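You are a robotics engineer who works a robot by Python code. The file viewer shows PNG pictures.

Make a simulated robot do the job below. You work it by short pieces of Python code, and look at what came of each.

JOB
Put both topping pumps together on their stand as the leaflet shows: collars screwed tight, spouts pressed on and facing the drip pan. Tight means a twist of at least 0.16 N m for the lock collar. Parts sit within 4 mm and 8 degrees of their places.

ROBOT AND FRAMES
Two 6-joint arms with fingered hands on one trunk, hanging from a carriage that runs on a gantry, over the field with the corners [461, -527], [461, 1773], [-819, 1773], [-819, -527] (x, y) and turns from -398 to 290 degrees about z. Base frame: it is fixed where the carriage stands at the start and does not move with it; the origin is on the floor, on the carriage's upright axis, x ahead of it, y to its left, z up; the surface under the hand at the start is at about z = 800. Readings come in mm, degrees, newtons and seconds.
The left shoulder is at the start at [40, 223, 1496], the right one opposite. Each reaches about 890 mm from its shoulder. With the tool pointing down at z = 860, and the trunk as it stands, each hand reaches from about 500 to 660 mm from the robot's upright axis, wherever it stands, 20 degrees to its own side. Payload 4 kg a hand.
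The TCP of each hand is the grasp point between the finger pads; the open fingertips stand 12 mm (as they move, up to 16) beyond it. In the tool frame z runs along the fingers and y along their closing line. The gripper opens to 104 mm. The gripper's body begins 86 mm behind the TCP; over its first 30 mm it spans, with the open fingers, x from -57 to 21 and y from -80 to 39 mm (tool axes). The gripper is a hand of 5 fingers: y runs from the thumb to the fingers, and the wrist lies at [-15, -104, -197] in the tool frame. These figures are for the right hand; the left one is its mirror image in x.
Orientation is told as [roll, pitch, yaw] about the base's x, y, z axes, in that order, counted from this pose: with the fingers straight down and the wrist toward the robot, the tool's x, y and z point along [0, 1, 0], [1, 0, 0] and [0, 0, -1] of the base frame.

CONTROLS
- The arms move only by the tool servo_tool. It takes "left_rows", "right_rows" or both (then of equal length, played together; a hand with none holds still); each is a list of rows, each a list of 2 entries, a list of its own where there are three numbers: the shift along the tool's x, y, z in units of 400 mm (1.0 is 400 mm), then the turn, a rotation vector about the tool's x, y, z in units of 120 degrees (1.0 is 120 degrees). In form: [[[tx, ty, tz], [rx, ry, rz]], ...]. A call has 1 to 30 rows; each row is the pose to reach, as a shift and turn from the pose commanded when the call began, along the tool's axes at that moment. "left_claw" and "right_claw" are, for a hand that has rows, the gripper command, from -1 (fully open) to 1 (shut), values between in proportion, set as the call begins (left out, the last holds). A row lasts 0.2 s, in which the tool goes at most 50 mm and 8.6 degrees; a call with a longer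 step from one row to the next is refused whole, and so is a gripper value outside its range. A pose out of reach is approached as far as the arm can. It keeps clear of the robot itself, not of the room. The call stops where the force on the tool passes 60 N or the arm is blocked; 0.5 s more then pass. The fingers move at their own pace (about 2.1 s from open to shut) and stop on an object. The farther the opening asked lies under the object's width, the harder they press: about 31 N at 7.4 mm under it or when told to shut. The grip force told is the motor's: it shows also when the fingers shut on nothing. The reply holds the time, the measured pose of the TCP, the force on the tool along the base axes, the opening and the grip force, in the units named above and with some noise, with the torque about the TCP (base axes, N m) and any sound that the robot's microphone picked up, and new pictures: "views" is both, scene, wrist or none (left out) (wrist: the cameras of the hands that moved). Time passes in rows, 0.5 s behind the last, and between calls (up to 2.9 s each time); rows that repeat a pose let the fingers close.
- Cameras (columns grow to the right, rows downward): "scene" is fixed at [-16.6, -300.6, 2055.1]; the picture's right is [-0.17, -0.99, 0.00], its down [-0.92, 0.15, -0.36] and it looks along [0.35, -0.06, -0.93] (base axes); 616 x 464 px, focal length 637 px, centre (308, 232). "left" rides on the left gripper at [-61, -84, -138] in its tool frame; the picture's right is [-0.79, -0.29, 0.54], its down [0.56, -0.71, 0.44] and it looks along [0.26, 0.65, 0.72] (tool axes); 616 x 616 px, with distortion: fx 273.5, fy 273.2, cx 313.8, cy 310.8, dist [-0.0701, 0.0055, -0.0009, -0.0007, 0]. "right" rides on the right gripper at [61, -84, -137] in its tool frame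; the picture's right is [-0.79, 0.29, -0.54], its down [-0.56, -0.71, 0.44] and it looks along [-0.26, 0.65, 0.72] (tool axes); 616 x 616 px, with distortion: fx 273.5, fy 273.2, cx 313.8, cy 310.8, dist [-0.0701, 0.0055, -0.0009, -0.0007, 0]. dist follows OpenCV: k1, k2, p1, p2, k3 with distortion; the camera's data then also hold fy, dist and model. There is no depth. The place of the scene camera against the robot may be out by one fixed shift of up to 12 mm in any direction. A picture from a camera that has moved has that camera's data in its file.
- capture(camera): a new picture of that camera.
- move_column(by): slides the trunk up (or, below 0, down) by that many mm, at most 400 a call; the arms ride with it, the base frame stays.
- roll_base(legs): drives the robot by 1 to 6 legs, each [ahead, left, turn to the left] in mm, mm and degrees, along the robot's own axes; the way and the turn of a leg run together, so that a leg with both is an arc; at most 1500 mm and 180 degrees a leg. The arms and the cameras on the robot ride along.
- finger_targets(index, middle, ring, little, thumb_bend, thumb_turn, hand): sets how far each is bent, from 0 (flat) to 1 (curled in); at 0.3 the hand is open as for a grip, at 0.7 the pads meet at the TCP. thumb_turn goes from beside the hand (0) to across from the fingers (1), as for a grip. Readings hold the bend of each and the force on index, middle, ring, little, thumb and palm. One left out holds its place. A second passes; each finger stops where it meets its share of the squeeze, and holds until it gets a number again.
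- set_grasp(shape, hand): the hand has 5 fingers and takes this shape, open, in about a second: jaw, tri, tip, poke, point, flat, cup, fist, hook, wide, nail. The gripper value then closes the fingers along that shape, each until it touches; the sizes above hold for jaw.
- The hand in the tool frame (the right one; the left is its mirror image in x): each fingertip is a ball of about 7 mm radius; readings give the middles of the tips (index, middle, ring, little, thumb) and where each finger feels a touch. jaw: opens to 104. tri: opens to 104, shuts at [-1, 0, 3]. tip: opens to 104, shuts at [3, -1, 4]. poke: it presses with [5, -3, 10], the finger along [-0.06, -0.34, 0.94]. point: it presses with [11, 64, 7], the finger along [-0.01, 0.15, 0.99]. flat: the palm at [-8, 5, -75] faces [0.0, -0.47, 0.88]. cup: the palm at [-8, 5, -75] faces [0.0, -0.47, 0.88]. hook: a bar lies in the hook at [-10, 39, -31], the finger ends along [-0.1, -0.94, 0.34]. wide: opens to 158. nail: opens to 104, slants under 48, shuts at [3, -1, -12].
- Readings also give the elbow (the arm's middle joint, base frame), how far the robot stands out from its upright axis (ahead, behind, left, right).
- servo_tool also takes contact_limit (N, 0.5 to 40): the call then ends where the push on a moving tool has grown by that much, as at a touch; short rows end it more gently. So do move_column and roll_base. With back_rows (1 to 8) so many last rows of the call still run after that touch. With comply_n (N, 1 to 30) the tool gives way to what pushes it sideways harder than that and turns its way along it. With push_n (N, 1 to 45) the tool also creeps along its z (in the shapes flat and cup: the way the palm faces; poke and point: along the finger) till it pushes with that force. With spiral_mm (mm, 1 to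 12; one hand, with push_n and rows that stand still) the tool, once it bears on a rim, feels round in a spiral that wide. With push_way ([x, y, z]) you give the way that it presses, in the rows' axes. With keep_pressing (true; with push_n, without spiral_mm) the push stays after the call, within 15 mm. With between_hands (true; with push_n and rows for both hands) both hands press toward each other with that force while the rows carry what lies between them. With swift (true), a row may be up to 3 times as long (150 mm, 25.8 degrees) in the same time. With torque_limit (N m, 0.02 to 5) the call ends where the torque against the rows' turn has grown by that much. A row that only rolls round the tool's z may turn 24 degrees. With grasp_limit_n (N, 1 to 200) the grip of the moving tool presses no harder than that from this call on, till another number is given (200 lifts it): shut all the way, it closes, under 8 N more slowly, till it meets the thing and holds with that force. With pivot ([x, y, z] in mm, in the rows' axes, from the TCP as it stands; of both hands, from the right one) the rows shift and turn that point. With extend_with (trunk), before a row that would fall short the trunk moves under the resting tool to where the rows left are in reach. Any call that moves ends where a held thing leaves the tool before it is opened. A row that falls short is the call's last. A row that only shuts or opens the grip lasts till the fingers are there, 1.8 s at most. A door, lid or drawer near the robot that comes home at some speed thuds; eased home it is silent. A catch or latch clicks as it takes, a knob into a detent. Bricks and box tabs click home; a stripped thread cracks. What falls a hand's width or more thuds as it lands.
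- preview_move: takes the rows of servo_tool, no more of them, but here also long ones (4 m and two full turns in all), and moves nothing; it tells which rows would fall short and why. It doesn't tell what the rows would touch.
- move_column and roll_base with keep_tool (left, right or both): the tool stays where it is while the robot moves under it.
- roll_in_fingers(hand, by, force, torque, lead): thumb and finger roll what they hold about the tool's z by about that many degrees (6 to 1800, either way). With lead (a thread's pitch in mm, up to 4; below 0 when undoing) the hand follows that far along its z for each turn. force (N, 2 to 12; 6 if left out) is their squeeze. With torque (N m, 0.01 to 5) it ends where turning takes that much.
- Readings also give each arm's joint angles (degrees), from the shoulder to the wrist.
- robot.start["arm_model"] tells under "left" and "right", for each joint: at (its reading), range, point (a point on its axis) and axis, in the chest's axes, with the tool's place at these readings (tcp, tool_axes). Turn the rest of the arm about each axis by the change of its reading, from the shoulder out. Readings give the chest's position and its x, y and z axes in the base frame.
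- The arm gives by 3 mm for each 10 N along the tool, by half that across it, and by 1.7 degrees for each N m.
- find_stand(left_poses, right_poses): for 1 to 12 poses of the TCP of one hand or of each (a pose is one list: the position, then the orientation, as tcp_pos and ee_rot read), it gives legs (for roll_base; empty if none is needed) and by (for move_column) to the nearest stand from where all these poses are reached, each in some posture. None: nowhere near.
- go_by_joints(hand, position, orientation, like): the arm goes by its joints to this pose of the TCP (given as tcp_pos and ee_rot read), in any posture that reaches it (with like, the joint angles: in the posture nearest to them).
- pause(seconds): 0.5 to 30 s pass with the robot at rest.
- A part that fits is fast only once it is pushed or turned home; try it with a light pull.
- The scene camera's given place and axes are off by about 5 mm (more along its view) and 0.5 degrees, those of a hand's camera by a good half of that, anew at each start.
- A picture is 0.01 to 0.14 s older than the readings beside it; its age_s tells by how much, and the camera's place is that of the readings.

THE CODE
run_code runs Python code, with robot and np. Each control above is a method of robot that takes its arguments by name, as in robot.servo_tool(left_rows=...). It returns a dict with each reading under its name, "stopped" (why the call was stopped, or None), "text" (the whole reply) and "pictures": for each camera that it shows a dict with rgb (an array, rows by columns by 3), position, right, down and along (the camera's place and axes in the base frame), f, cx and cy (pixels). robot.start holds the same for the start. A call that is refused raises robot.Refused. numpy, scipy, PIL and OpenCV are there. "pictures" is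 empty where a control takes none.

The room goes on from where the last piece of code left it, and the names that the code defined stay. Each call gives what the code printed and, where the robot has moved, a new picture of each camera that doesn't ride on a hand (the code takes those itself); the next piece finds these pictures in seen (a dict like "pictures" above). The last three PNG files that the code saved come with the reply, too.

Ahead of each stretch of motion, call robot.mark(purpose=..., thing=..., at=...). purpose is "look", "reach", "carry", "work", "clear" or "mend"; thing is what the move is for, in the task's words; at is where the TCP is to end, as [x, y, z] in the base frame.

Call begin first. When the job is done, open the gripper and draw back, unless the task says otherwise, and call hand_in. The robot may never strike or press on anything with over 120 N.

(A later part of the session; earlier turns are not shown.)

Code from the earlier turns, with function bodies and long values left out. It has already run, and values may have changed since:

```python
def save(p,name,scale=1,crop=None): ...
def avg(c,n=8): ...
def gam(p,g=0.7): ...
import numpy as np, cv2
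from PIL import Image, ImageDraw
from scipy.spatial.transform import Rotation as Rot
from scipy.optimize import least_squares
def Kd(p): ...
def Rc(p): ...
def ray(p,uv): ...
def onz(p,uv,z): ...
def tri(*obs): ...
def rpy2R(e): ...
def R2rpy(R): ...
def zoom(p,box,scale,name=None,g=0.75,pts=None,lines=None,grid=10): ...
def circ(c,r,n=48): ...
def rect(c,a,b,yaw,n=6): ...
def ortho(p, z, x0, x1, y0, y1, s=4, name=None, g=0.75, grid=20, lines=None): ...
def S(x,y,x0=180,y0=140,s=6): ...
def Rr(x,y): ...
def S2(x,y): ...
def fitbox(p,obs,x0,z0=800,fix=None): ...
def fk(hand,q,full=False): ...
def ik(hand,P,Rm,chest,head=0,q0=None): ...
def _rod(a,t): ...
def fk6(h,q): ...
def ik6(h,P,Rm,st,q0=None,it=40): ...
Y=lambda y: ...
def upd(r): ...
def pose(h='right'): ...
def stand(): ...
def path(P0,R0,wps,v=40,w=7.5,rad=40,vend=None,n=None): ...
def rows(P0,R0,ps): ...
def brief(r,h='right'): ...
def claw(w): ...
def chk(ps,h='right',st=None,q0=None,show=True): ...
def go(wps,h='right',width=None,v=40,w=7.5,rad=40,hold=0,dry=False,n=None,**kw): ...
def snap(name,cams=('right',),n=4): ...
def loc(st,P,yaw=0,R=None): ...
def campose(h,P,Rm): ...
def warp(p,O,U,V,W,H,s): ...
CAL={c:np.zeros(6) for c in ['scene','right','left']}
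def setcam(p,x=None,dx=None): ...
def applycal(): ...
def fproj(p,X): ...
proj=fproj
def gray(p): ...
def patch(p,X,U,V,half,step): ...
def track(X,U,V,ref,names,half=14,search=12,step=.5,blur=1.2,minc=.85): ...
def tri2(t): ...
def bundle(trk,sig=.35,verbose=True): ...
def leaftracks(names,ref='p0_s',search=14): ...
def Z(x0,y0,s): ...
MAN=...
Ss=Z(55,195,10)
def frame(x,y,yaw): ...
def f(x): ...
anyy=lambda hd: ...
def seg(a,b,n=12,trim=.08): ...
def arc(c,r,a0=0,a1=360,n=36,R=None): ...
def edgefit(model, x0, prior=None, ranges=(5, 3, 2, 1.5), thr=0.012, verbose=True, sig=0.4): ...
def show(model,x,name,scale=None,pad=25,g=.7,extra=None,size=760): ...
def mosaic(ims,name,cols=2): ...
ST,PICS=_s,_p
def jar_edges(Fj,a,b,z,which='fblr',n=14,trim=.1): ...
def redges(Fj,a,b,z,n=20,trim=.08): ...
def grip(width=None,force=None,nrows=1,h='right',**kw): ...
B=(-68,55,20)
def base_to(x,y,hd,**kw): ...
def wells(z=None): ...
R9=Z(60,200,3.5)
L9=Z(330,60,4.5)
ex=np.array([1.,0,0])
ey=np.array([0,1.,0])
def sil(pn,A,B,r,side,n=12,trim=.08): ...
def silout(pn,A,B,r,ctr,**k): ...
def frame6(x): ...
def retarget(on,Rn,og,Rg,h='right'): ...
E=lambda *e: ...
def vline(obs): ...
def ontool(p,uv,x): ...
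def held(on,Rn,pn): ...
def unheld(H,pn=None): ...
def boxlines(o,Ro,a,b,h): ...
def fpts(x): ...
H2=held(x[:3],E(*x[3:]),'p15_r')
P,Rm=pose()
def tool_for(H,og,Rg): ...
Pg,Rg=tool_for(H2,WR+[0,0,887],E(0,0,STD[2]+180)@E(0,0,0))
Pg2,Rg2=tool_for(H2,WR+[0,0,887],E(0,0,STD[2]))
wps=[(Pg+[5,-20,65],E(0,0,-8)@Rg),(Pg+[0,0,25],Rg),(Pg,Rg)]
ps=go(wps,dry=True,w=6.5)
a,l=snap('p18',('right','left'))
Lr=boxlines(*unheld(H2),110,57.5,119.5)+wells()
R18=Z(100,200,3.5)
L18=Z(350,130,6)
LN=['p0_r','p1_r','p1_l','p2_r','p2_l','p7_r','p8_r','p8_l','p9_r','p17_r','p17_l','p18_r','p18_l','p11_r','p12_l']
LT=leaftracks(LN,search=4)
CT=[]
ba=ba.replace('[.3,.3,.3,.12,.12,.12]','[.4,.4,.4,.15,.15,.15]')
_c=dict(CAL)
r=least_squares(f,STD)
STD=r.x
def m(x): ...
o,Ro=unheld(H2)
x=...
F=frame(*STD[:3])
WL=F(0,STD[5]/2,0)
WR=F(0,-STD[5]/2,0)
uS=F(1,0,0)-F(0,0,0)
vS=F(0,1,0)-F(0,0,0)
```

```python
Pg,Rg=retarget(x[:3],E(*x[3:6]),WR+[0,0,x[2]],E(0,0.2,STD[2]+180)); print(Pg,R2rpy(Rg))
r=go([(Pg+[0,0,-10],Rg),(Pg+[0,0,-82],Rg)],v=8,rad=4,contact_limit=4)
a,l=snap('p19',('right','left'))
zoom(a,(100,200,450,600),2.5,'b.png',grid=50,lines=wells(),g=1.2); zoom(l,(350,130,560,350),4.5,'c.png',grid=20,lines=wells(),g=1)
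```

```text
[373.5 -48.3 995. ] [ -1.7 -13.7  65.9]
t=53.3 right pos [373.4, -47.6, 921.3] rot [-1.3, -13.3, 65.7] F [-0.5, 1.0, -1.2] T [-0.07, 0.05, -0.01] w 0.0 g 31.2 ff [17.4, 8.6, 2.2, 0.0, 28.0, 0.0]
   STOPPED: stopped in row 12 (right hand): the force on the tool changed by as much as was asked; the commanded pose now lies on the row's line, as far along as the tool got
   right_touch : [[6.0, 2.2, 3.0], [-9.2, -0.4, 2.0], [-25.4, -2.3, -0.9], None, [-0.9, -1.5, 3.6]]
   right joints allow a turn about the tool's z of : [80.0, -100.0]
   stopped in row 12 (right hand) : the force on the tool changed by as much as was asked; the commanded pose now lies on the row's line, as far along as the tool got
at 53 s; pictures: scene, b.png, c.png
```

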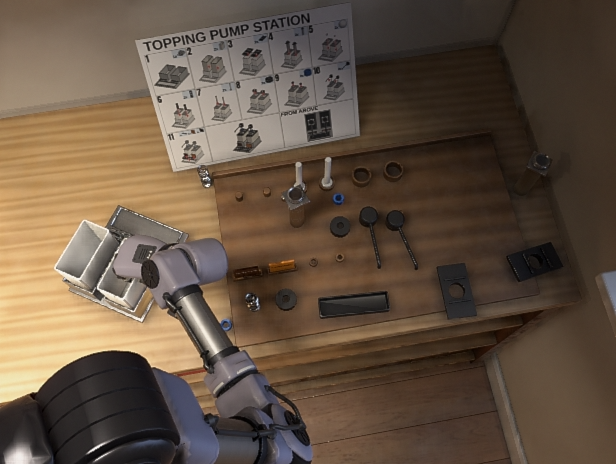

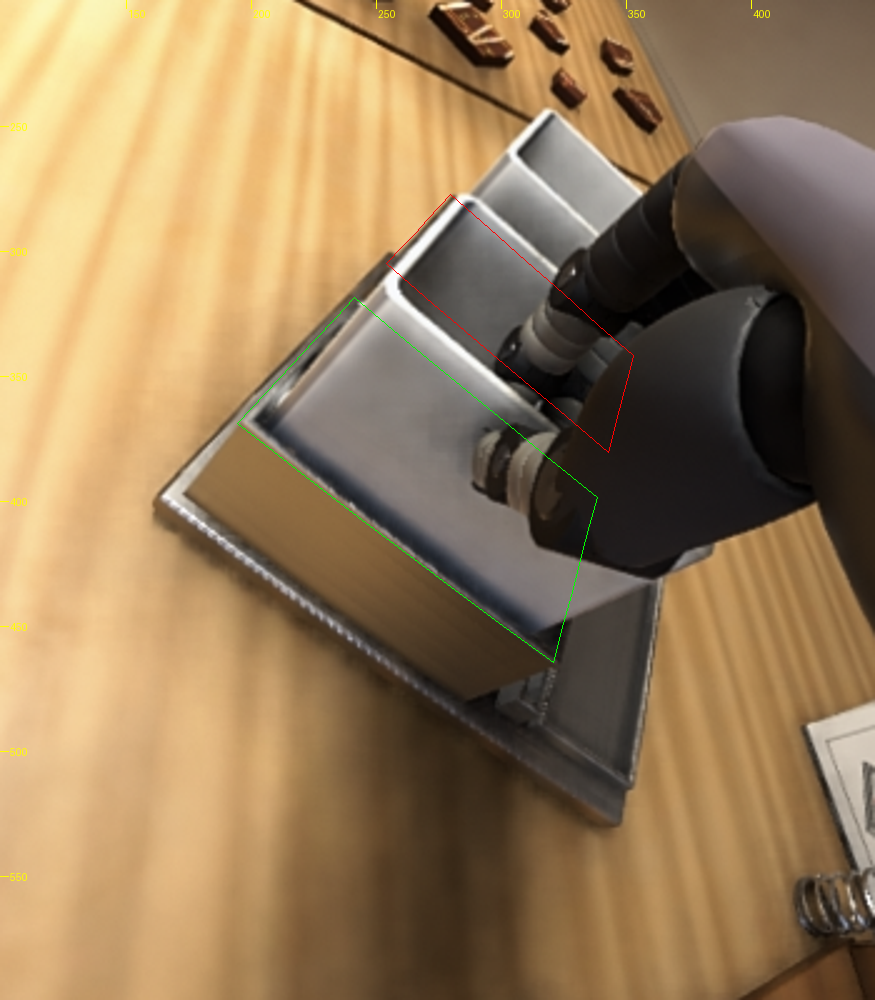

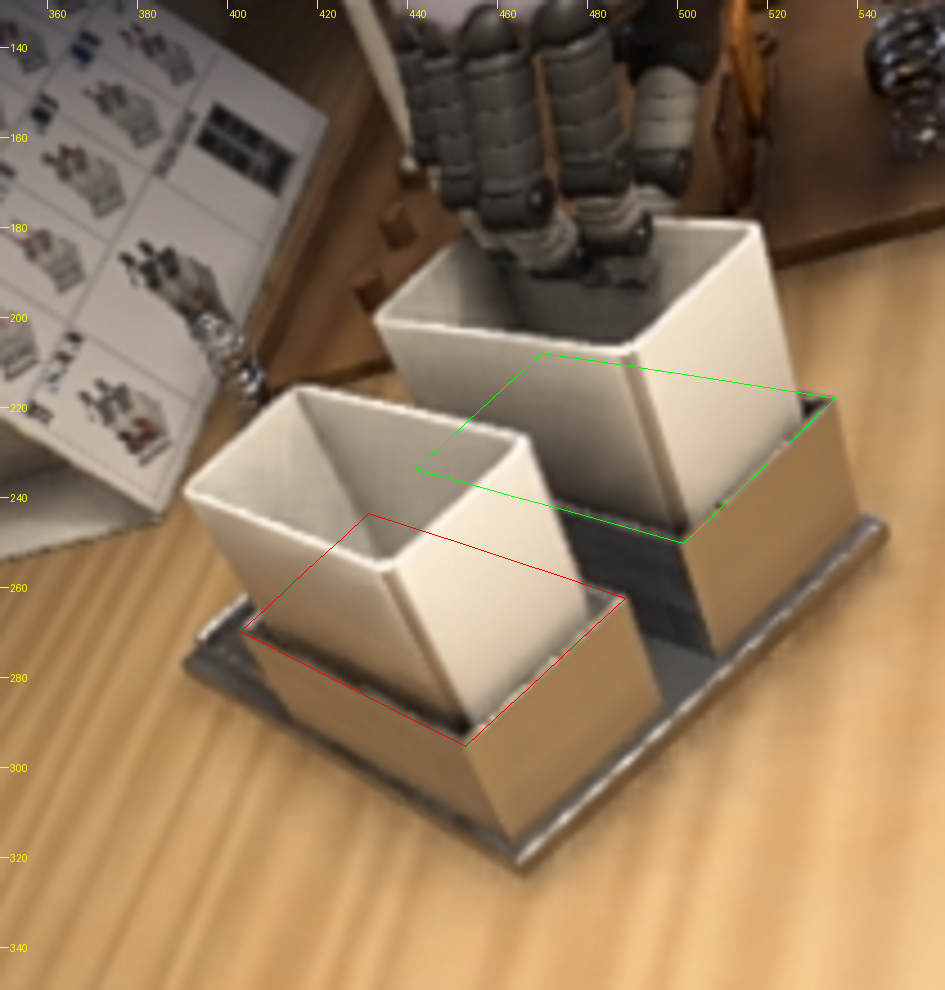

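```python
def views(X,rad,names,name,lines=None,size=500,g=.55,cols=3):
    ims=[]
    for n in names:
        p=PICS[n]; c=proj(p,np.array(X,float)); H,W=p['f32'].shape[:2]
        if not(0<c[0]<W and 0<c[1]<H): continue
        pts=proj(p,np.array(X,float)+rad*np.r_[np.eye(3),-np.eye(3)]); rr=max(8,np.abs(pts-c).max())
        sc=max(1,round(size/2/rr)); rr=size/2/sc
        x0,y0=int(c[0]-rr),int(c[1]-rr)
        im=zoom(p,(x0,y0,x0+int(2*rr),y0+int(2*rr)),sc,g=g,grid=0,lines=lines); ImageDraw.Draw(im).text((5,5),'%s x0=%d y0=%d s=%d'%(n,x0,y0,sc),fill=(255,255,0)); ims.append(im)
    mosaic(ims,name,cols)
views((268,-653,820),70,['p0_s','p1_r','p7_r','p3_l','p12_l','p17_r'],'a.png',size=520)
views((305,-835,820),70,['p0_s','p3_r','p6_r','p12_r','p13_r','p12_l'],'b.png',size=520)
```

```text
at 53 s; pictures: a.png, b.png
```

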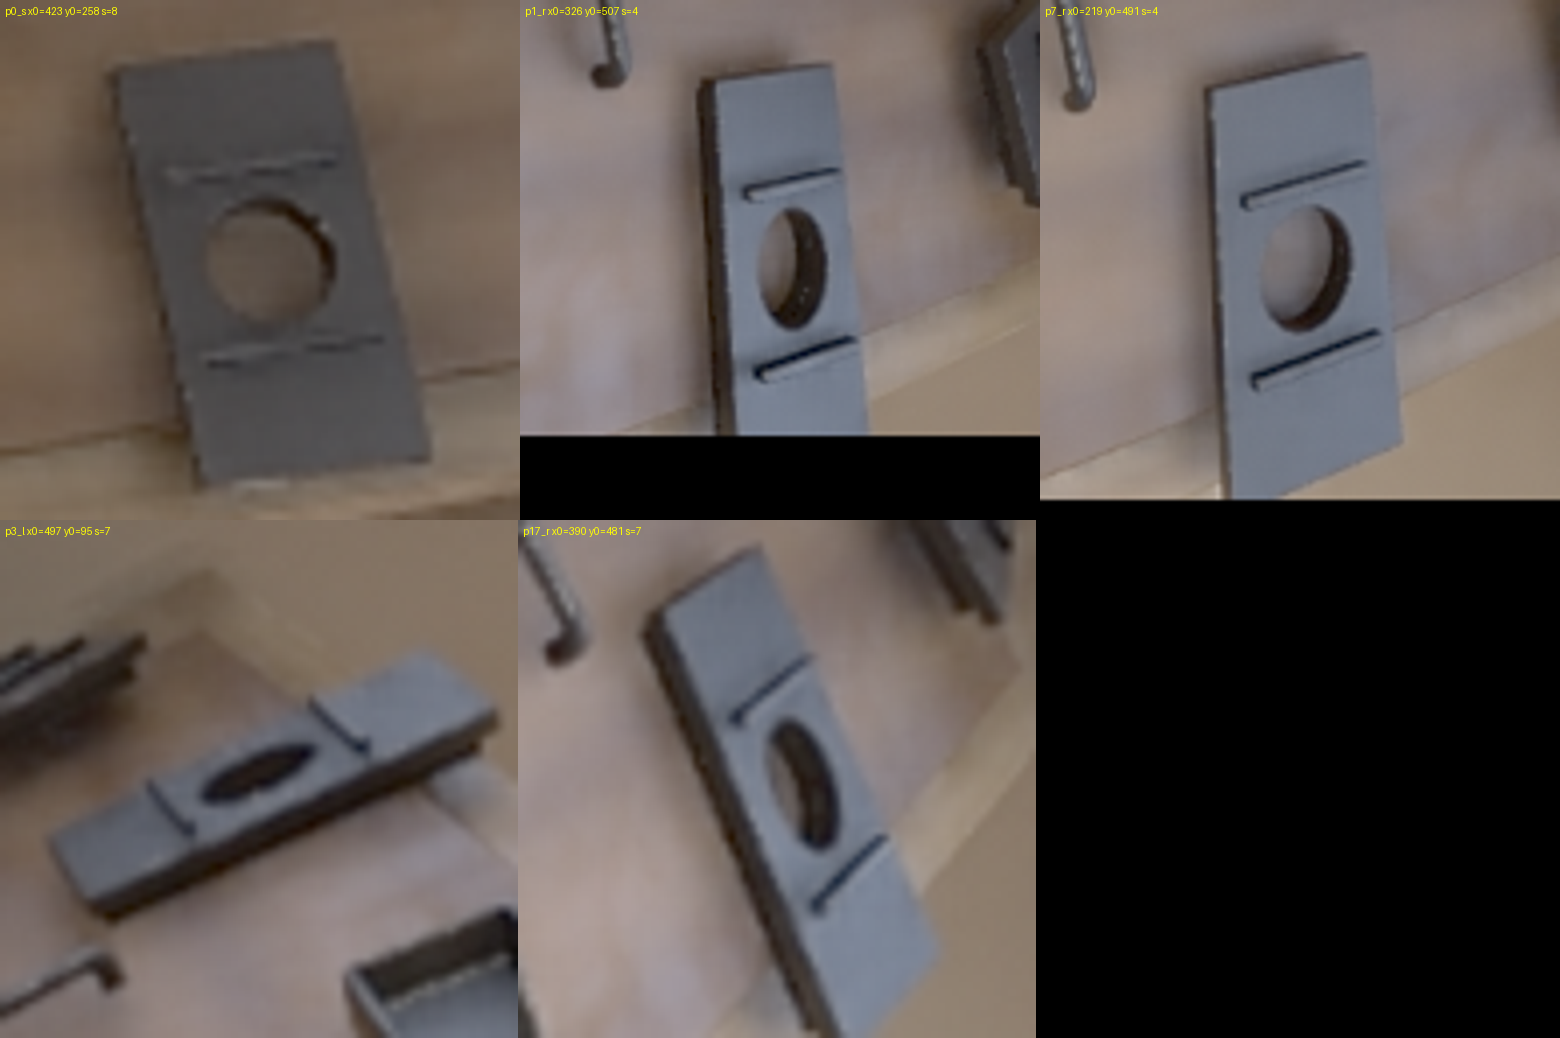

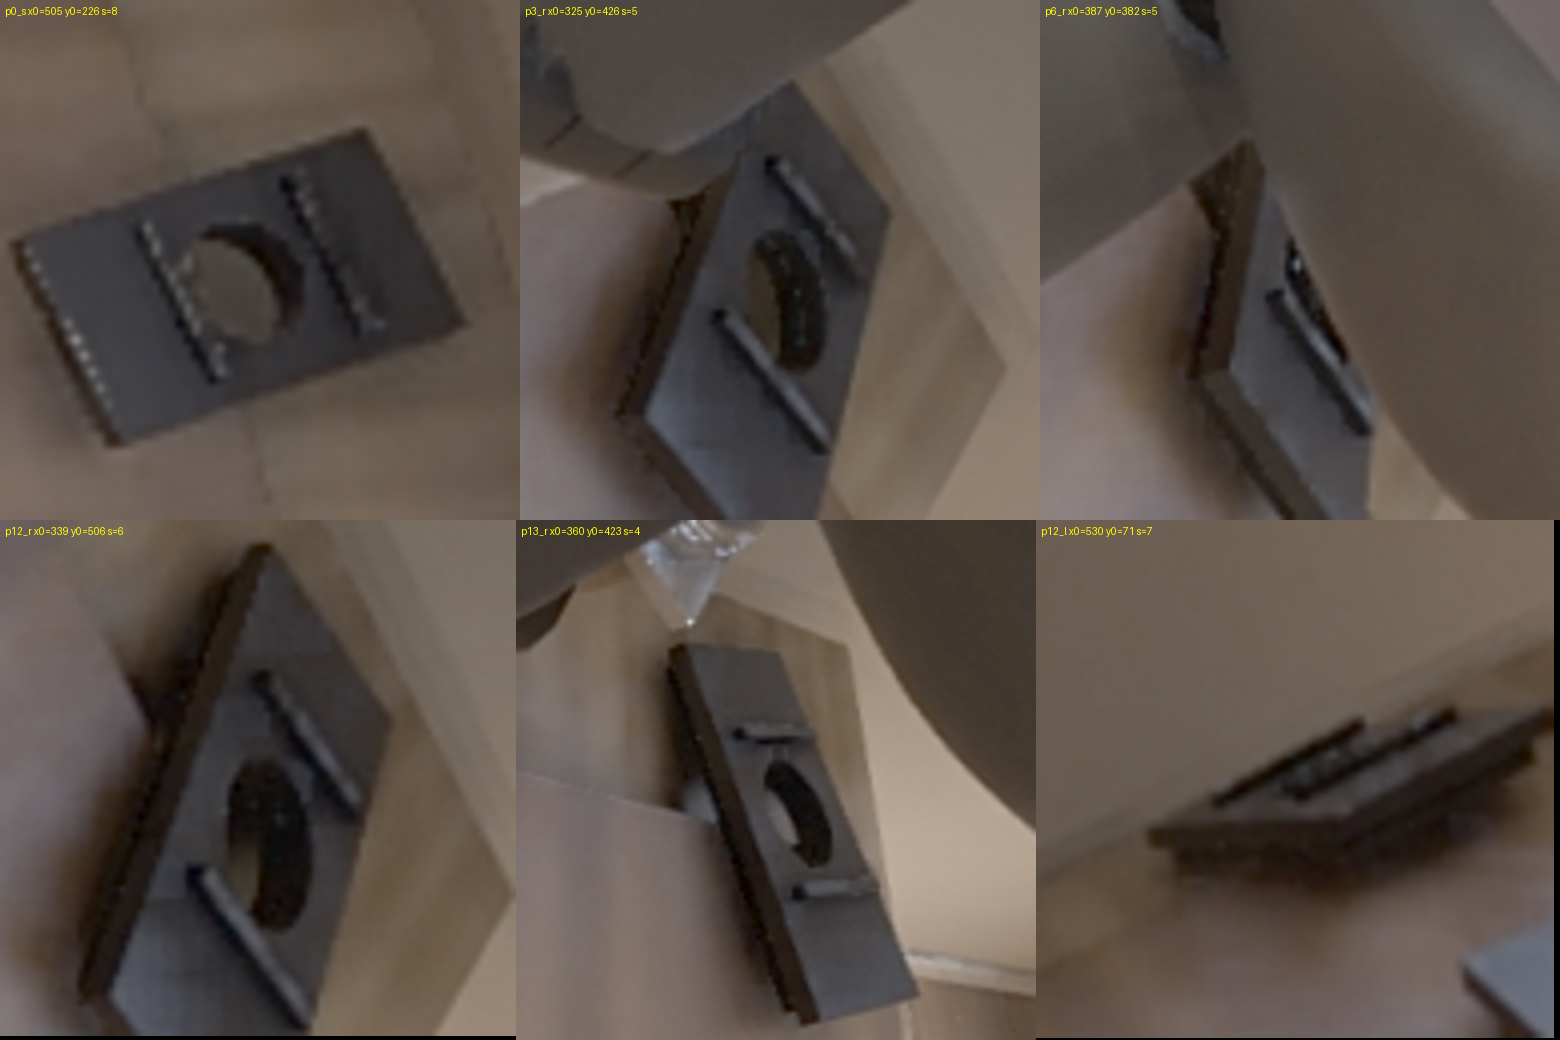

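```python
def ZZ(ox,oy,x0,y0,s): return lambda x,y: np.array([x0+(x-ox)/s-.5,y0+(y-oy)/s-.5])
def lidmodel(names,skip={}):
    def m(x):
        Fl=frame6(x[:6]); a,b,rh=x[6:9]; T=redges(Fl,a,b,0,n=14); Rl=E(*x[3:6]); o=[]
        for n in names:
            for k in 'fblr':
                if k not in skip.get(n,''): o.append((n,T[k],0))
            if 'h' not in skip.get(n,''): o.append((n,arc(x[:3],rh,R=Rl),0))
        return o
    return m
m1=lidmodel(['p0_s','p1_r','p7_r','p3_l','p17_r'],{'p1_r':'b'})
L1=edgefit(m1,[268,-653,824,0,0,0,110,58,16.5],prior=[3,3,3,1,1,3,3,3,2],ranges=(3,2,1.5)); show(m1,L1,'a.png',g=.55,size=520)
obs=[('p0_s',ZZ(0,0,505,226,8),[(22,238),(122,445),(468,323),(365,128)]),('p12_r',ZZ(0,520,339,506,6),[(108,990),None,(392,720),(272,543)]),('p13_r',ZZ(516,520,360,423,4),[(820,1020),(920,995),(780,652),(690,643)])]
def fl(x):
    Fl=frame6(x); C=[Fl(-55,29,0),Fl(-55,-29,0),Fl(55,-29,0),Fl(55,29,0)]
    return np.concatenate([proj(PICS[n],C[i])-z(*q) for n,z,qs in obs for i,q in enumerate(qs) if q])
r_=least_squares(fl,[305,-835,820,0,5,-82]); print(r_.x,np.abs(r_.fun).max())
m2=lidmodel(['p0_s','p3_r','p12_r','p13_r'],{'p3_r':'l'})
L2=edgefit(m2,np.r_[r_.x,L1[6:9]],prior=[3,3,3,3,3,3,.5,.5,.5],ranges=(3,2,1.5)); show(m2,L2,'b.png',g=.55,size=520)
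```

```text
fit [ 268.31 -651.21  826.41    0.52   -0.18   -1.97  109.78   58.53   15.98] sd [0.07 0.12 0.13 0.29 0.2  0.18 0.18 0.28 0.07] n 428 med 0.30 inl 0.87
[ 299.6 -826.6  823.2    2.7   11.7  -79.5] 1.3831575714503401
fit [ 301.09 -826.52  823.49    2.48   12.18  -79.08  110.2    57.98   16.05] sd [0.1  0.08 0.11 0.23 0.16 0.19 0.2  0.24 0.08] n 321 med 0.26 inl 0.84
at 53 s; pictures: a.png, b.png
```

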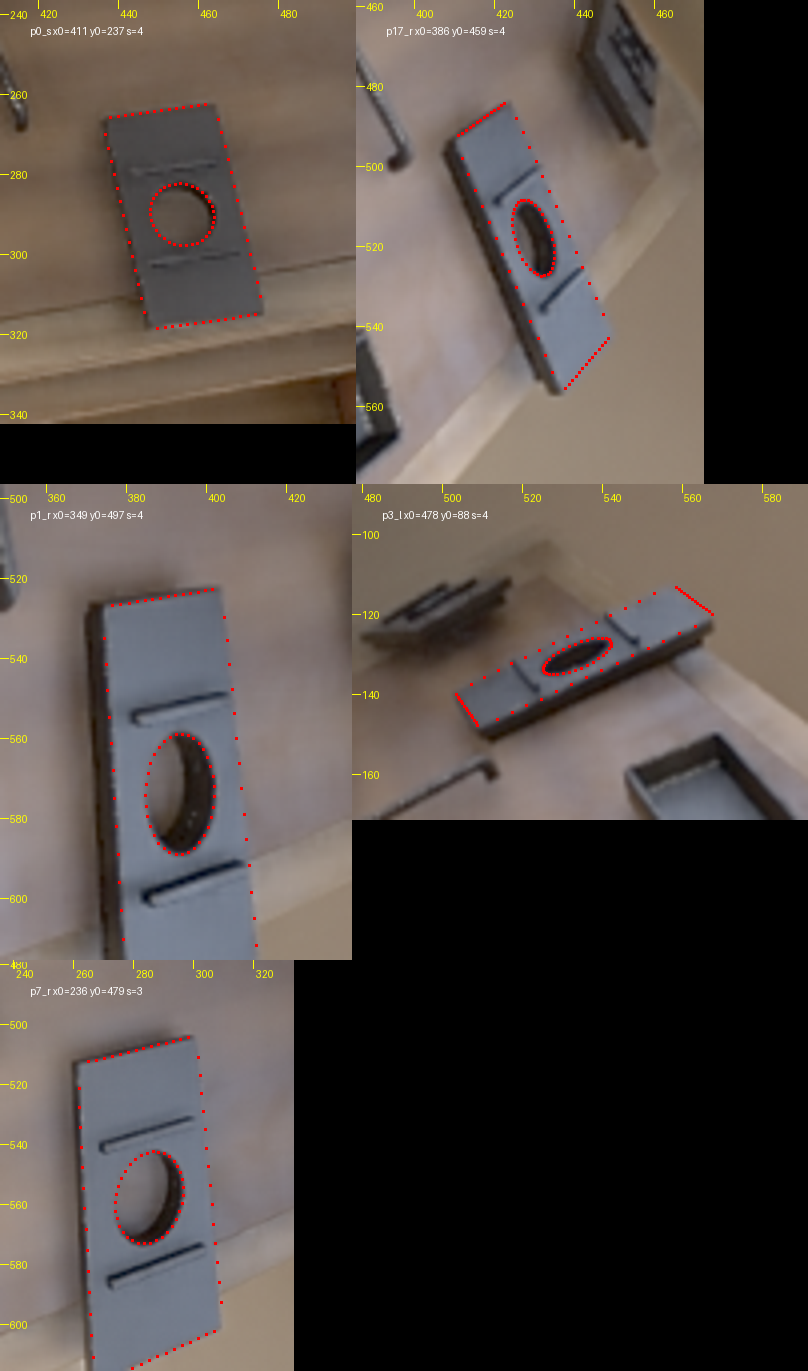

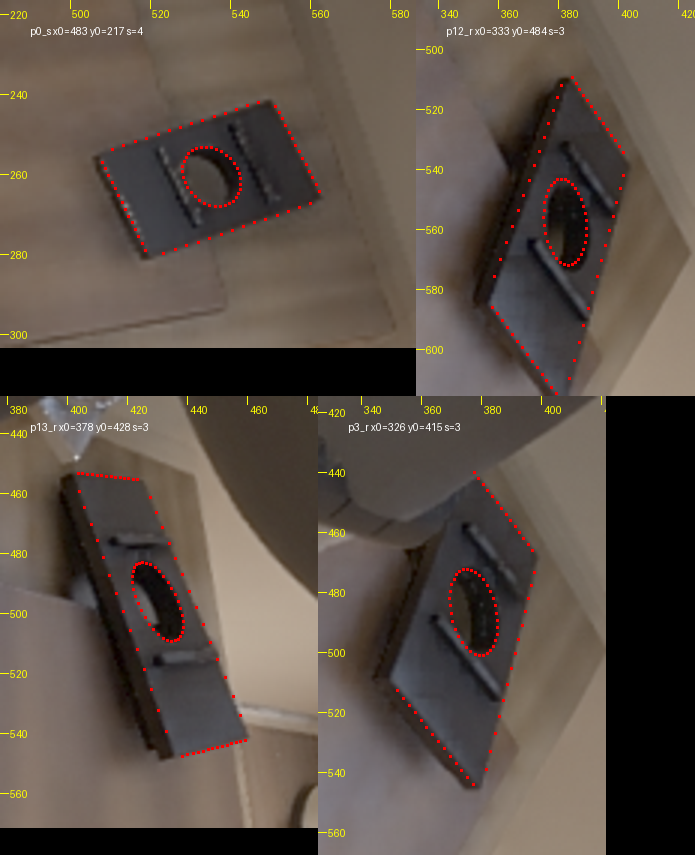

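```python
for st in [(-20,-60,1496,-10),(0,-100,1496,0),(-30,-60,1496,0),(20,-130,1496,0),(20,-200,1496,0),(0,-180,1496,-10)]:
    print(st,[(n,)+tuple(np.round(ik6('right',P,Rm,st)[1:3])) for n,P,Rm in [('l1',(268,-651,826),Y(-92)),('l1hi',(268,-651,900),Y(-92)),('l2',(294,-792,830),rpy2R([0,12,-79])),('l2hi',(294,-780,930),rpy2R([0,12,-79]))]])
def release(width,wps,wait=4,h='right',**kw):
    P0,R0=pose(h); ps=[(P0,R0)]*wait+path(P0,R0,wps,**kw); chk(ps,h)
    r=upd(robot.servo_tool(**{h+'_rows':rows(P0,R0,ps),h+'_claw':claw(width)})); brief(r,h); return r
robot.mark(purpose='clear',thing='jar',at=[373,-48,975])
P,Rm=pose()
r=release(26,[(P+[0,0,50],None),((420,-180,1010),Y(0)),((400,-300,1000),Y(-55))],wait=4)
a,l,s=snap('p20',('right','left','scene'))
zoom(l,(350,130,560,350),4.5,'c.png',grid=20,lines=wells(),g=1)
```

```text
(-20, -60, 1496, -10) [('l1', np.float64(0.0), np.float64(31.0)), ('l1hi', np.float64(0.0), np.float64(43.0)), ('l2', np.float64(41.0), np.float64(7.0)), ('l2hi', np.float64(0.0), np.float64(29.0))]
(0, -100, 1496, 0) [('l1', np.float64(0.0), np.float64(44.0)), ('l1hi', np.float64(0.0), np.float64(41.0)), ('l2', np.float64(0.0), np.float64(13.0)), ('l2hi', np.float64(0.0), np.float64(51.0))]
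(-30, -60, 1496, 0) [('l1', np.float64(0.0), np.float64(38.0)), ('l1hi', np.float64(0.0), np.float64(44.0)), ('l2', np.float64(28.0), np.float64(-14.0)), ('l2hi', np.float64(0.0), np.float64(37.0))]
(20, -130, 1496, 0) [('l1', np.float64(0.0), np.float64(41.0)), ('l1hi', np.float64(0.0), np.float64(39.0)), ('l2', np.float64(0.0), np.float64(31.0)), ('l2hi', np.float64(0.0), np.float64(43.0))]
(20, -200, 1496, 0) [('l1', np.float64(0.0), np.float64(33.0)), ('l1hi', np.float64(0.0), np.float64(36.0)), ('l2', np.float64(0.0), np.float64(47.0)), ('l2hi', np.float64(0.0), np.float64(40.0))]
(0, -180, 1496, -10) [('l1', np.float64(0.0), np.float64(28.0)), ('l1hi', np.float64(0.0), np.float64(29.0)), ('l2', np.float64(0.0), np.float64(31.0)), ('l2hi', np.float64(0.0), np.float64(44.0))]
chk right rows 24 err 0.0 margin (26, 11) qend [-19.9  27.  109.7 -11.6 -84.3  86. ] elbow ymin -315.0 xmax 26.0 zmin 1172.0
t=60.3 right pos [399.7, -298.1, 1000.7] rot [0.4, -0.1, -54.6] F [0.4, -0.8, 0.1] T [0.02, 0.0, 0.0] w 24.6 g 0.1 ff [0.1, 0.0, 0.1, 0.0, 0.0, 0.0]
   right joints allow a turn about the tool's z of : [50.0, -90.0]
at 60 s; pictures: scene, c.png
```

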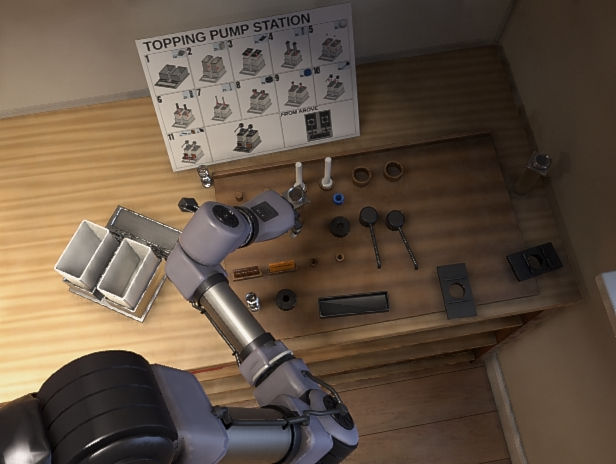

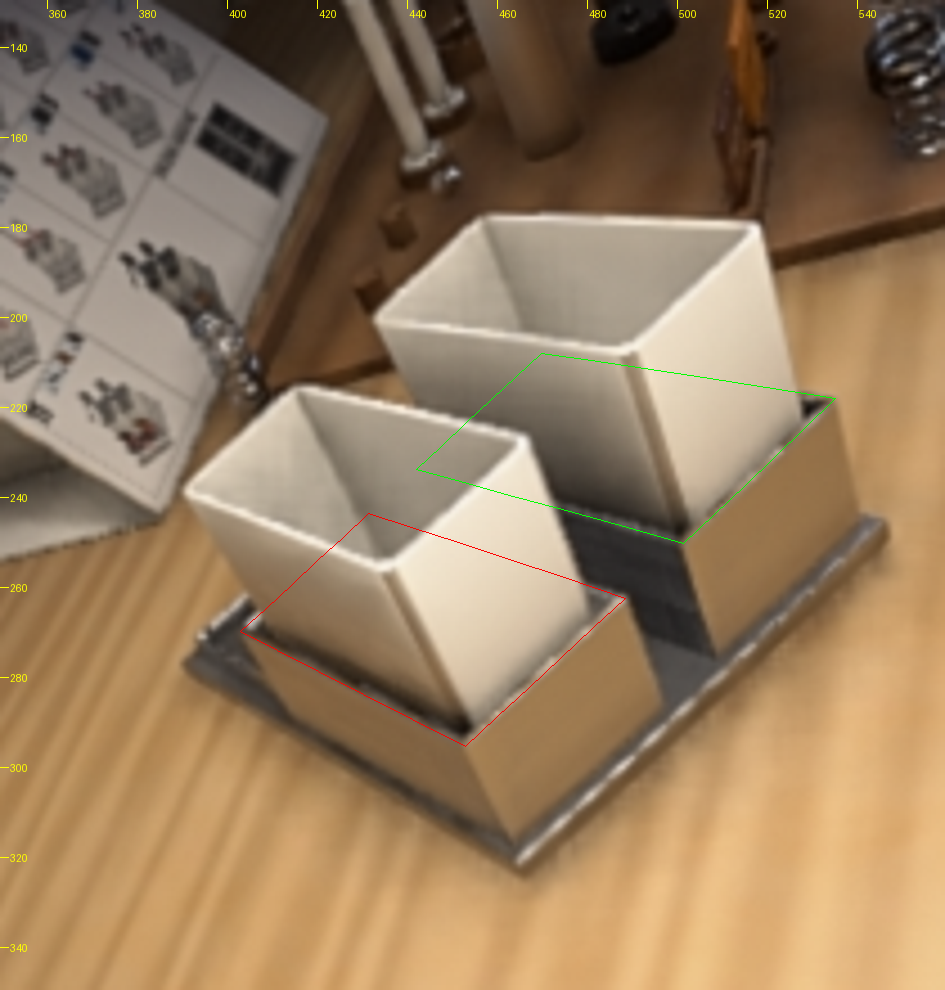

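```python
robot.mark(purpose='reach',thing='lid',at=[268,-651,827])
r=upd(robot.set_grasp(shape='tri',hand='right')); print(r['right_fingertips'],r['right_bend'])
r=base_to(-30,-62,0)
snap('p21')
G=np.array([268.3,-651.2,826.5]); Rg=Y(-92)
r=go([(G+[0,5,85],Rg),(G+[0,0,35],Rg)],width=78,v=35)
print(r['right_fingertips'])
a=snap('p22')
def lidlines(x):
    Fl=frame6(x[:6]); Rl=E(*x[3:6]); return [x[:3]+rect((0,0,0),110,58,0)@Rl.T,arc(x[:3],16,R=Rl),x[:3]+rect((0,0,-6),110,58,0)@Rl.T]
zoom(a,(150,250,450,520),4.5,'b.png',grid=50,lines=lidlines(L1),g=.55)
```

```text
[[11.0, 55.8, 3.9], [-10.2, 58.4, 4.2], [-26.6, -8.7, -50.7], [-41.8, -10.2, -55.4], [0.5, -58.5, 1.6]] [0.31, 0.31, 0.93, 0.92, 0.33, 0.98]
stand [ -30.2  -63.  1496.7   -0.2] None
t=62.9 right pos [290.3, -553.0, 1000.4] rot [0.4, 0.0, -74.5] F [0.3, -0.3, 0.0] T [0.01, -0.02, 0.03] w 97.0 g 0.0 ff [0.0, 0.0, 0.0, 0.0, 0.0, 0.0]
t=66.0 right pos [268.1, -652.0, 860.5] rot [0.0, 0.0, -92.0] F [-0.3, -0.5, -0.6] T [0.0, 0.0, 0.0] w 78.6 g 0.0 ff [0.0, 0.0, 0.0, 0.0, 0.1, 0.1]
   right joints allow a turn about the tool's z of : [80.0, -70.0]
[[10.5, 45.4, 4.3], [-10.4, 46.3, 3.8], [-26.3, -7.3, -54.8], [-42.0, -9.5, -61.5], [-0.1, -47.5, 3.3]]
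at 66 s; pictures: scene, b.png
```

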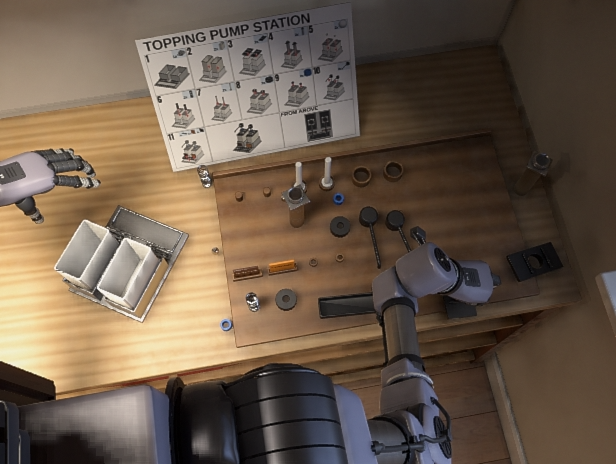

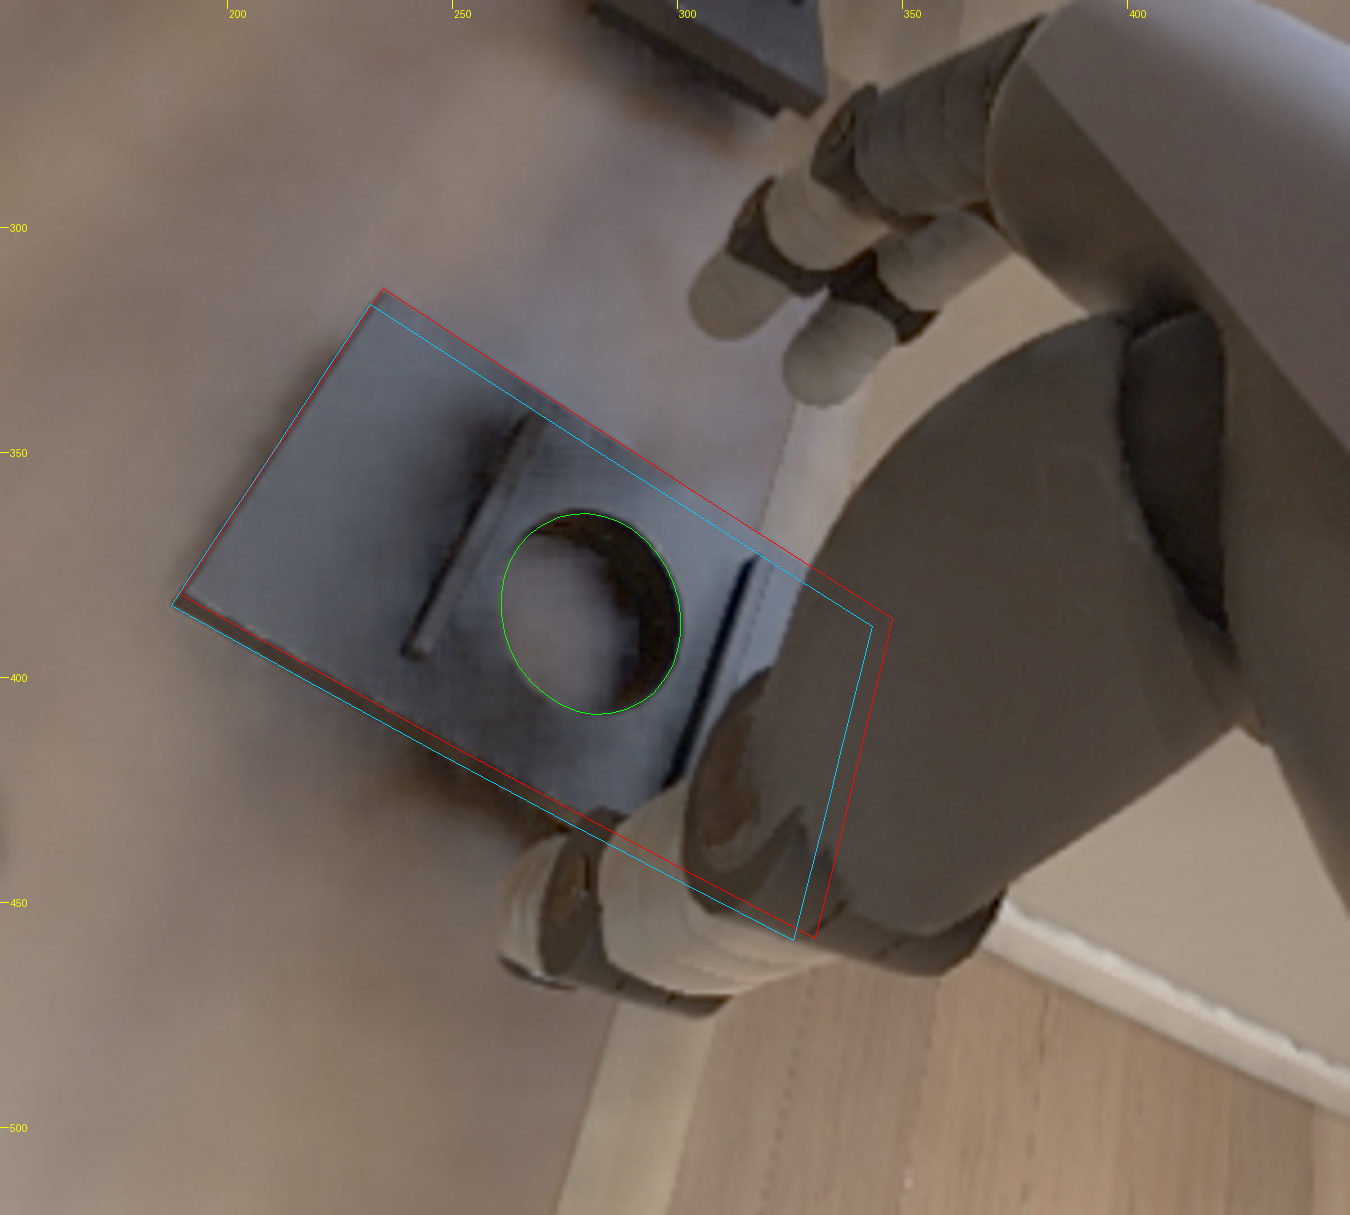

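```python
def sph(pn,c,r,a0=0,a1=360,n=30):
    p=PICS[pn]; d=np.array(c,float)-p['position']; D=np.linalg.norm(d); d/=D
    e1=np.cross(p['down'],d); e1/=np.linalg.norm(e1); e2=np.cross(d,e1); t=np.radians(np.linspace(a0,a1,n))
    return c+r/np.sqrt(1-(r/D)**2)*(np.cos(t)[:,None]*e1+np.sin(t)[:,None]*e2)
P,Rm=PICS['p22_r']['tcp']; ft=np.array(ST['r']['right_fingertips'])
zoom(a,(280,280,360,360),12,'b.png',grid=10,lines=[sph('p22_r',P+Rm@ft[i],7) for i in (0,1)],g=.55)
```

```text
at 66 s; pictures: b.png
```

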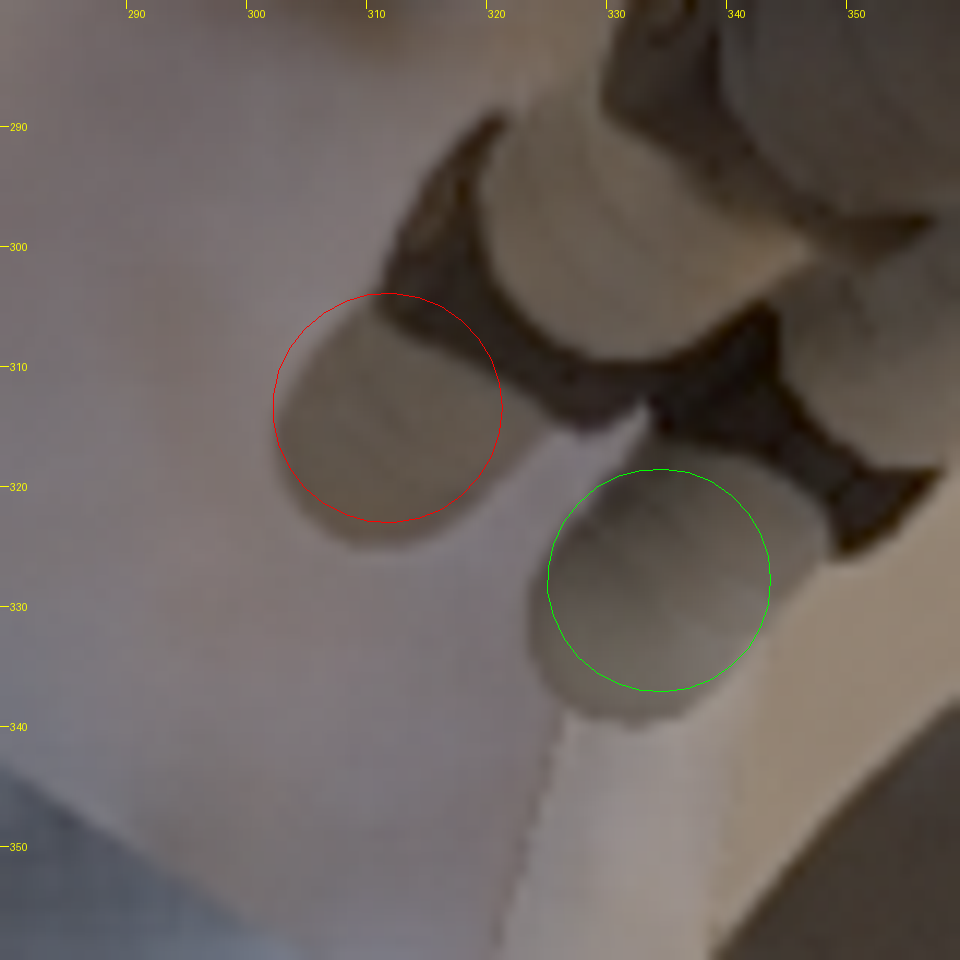

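```python
r=go([(np.array([268.3,-651.8,827.0]),Rg)],v=14)
r=grip(force=20,nrows=2); print(r['right_fingertips'])
a=snap('p23')
HL=held(L1[:3],E(*L1[3:6]),'p23_r')
zoom(a,(150,250,450,520),3.5,'b.png',grid=50,lines=lidlines(L1),g=.55)
```

```text
t=67.0 right pos [268.8, -651.1, 826.6] rot [0.0, 0.0, -92.0] F [-0.2, 0.5, 0.9] T [0.03, -0.02, 0.03] w 78.6 g 0.0 ff [0.0, 0.0, 0.0, 0.1, 0.0, 0.0]
   right joints allow a turn about the tool's z of : [60.0, -60.0]
t=68.7 right pos [268.4, -651.0, 826.4] rot [0.0, 0.0, -92.0] F [-0.6, 0.8, 0.0] T [0.02, -0.05, 0.0] w 51.0 g 20.1 ff [9.3, 8.9, 0.1, 0.0, 18.0, 0.1]
   left_mean force : [0.13, 0.02, 0.04]
   right_mean force : [-0.02, -0.17, 0.04]
   right_touch : [[8.3, 27.5, 3.8], [-10.3, 27.8, 3.8], None, None, [0.1, -30.2, 3.1]]
   right joints allow a turn about the tool's z of : [60.0, -60.0]
[[8.1, 32.0, 3.4], [-10.1, 32.3, 4.9], [-26.4, -7.0, -59.1], [-42.0, -9.9, -65.2], [0.1, -35.0, 2.8]]
at 69 s; pictures: scene, b.png
```

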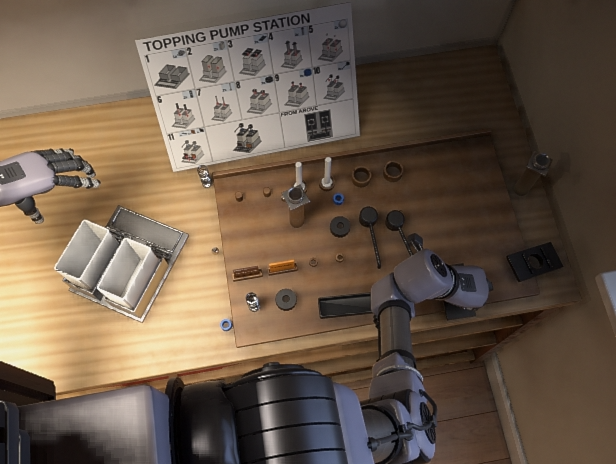

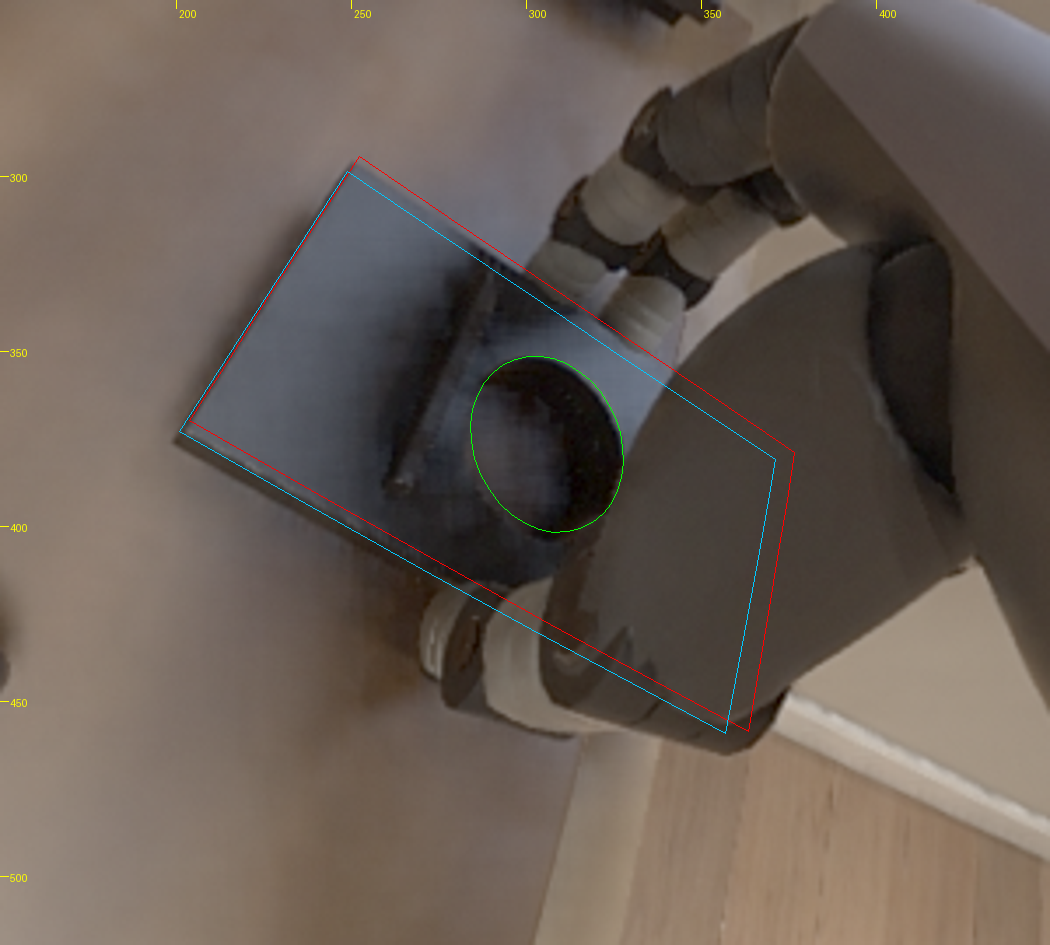

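```python
robot.mark(purpose='carry',thing='lid',at=[443,50,938])
P,Rm=pose()
r=go([(P+[0,0,70],None),((350,-540,1000),Y(-45))],v=35)
r=base_to(*B)
snap('p24',('right','left'))
wps=[(WL+[0,-25,1000],Y(50)),(WL+[0.5,1,985],Y(57.1)),(WL+[0.5,1,966],None)]
P,Rm=pose(); chk(path(P,Rm,wps))
r=go(wps)
a,l=snap('p25',('right','left'))
Lr=lidlines(np.r_[unheld(HL)[0],Rot.from_matrix(unheld(HL)[1]).as_euler('xyz',degrees=True)])+[rect(WL+[0,0,931],110,58,STD[2]),rect(WR+[0,0,931],110,58,STD[2])]
zoom(a,(60,250,420,616),3.5,'b.png',grid=50,lines=Lr,g=1); zoom(l,(350,130,560,350),5.5,'c.png',grid=20,lines=Lr,g=1)
```

```text
t=71.2 right pos [349.5, -540.3, 1001.9] rot [0.0, -0.4, -44.9] F [0.5, -1.0, -0.8] T [0.01, -0.01, 0.0] w 49.1 g 19.9 ff [9.5, 9.9, 0.0, 0.0, 19.4, 0.0]
   right_touch : [[7.3, 26.8, 3.8], [-9.3, 26.6, 4.4], None, None, [0.5, -31.0, 3.1]]
   right joints allow a turn about the tool's z of : [80.0, -160.0]
stand [ -67.7   53.4 1498.    20.4] None
t=72.9 right pos [455.7, -256.3, 1001.6] rot [0.1, -0.2, -24.3] F [-0.5, 0.5, -0.7] T [-0.02, -0.01, 0.01] w 49.1 g 20.1 ff [9.5, 9.5, 0.1, 0.0, 19.0, 0.0]
   right_touch : [[7.7, 26.6, 3.8], [-10.0, 27.6, 3.9], None, None, [0.6, -30.9, 2.4]]
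chk right rows 13 err 0.0 margin (18, 11) qend [  3.4  -4.4  97.7  18.1 -71.5 -38.8] elbow ymin -309.0 xmax 86.0 zmin 1153.0
t=76.0 right pos [442.8, 48.1, 964.1] rot [-0.2, 0.0, 56.8] F [-0.3, 0.7, -1.1] T [-0.01, 0.01, 0.02] w 48.8 g 19.6 ff [9.8, 9.1, 0.0, 0.1, 18.9, 0.0]
   right_touch : [[8.5, 26.9, 3.8], [-10.0, 27.1, 4.0], None, None, [0.5, -31.1, 3.5]]
   right joints allow a turn about the tool's z of : [20.0, -110.0]
at 76 s; pictures: scene, b.png, c.png
```

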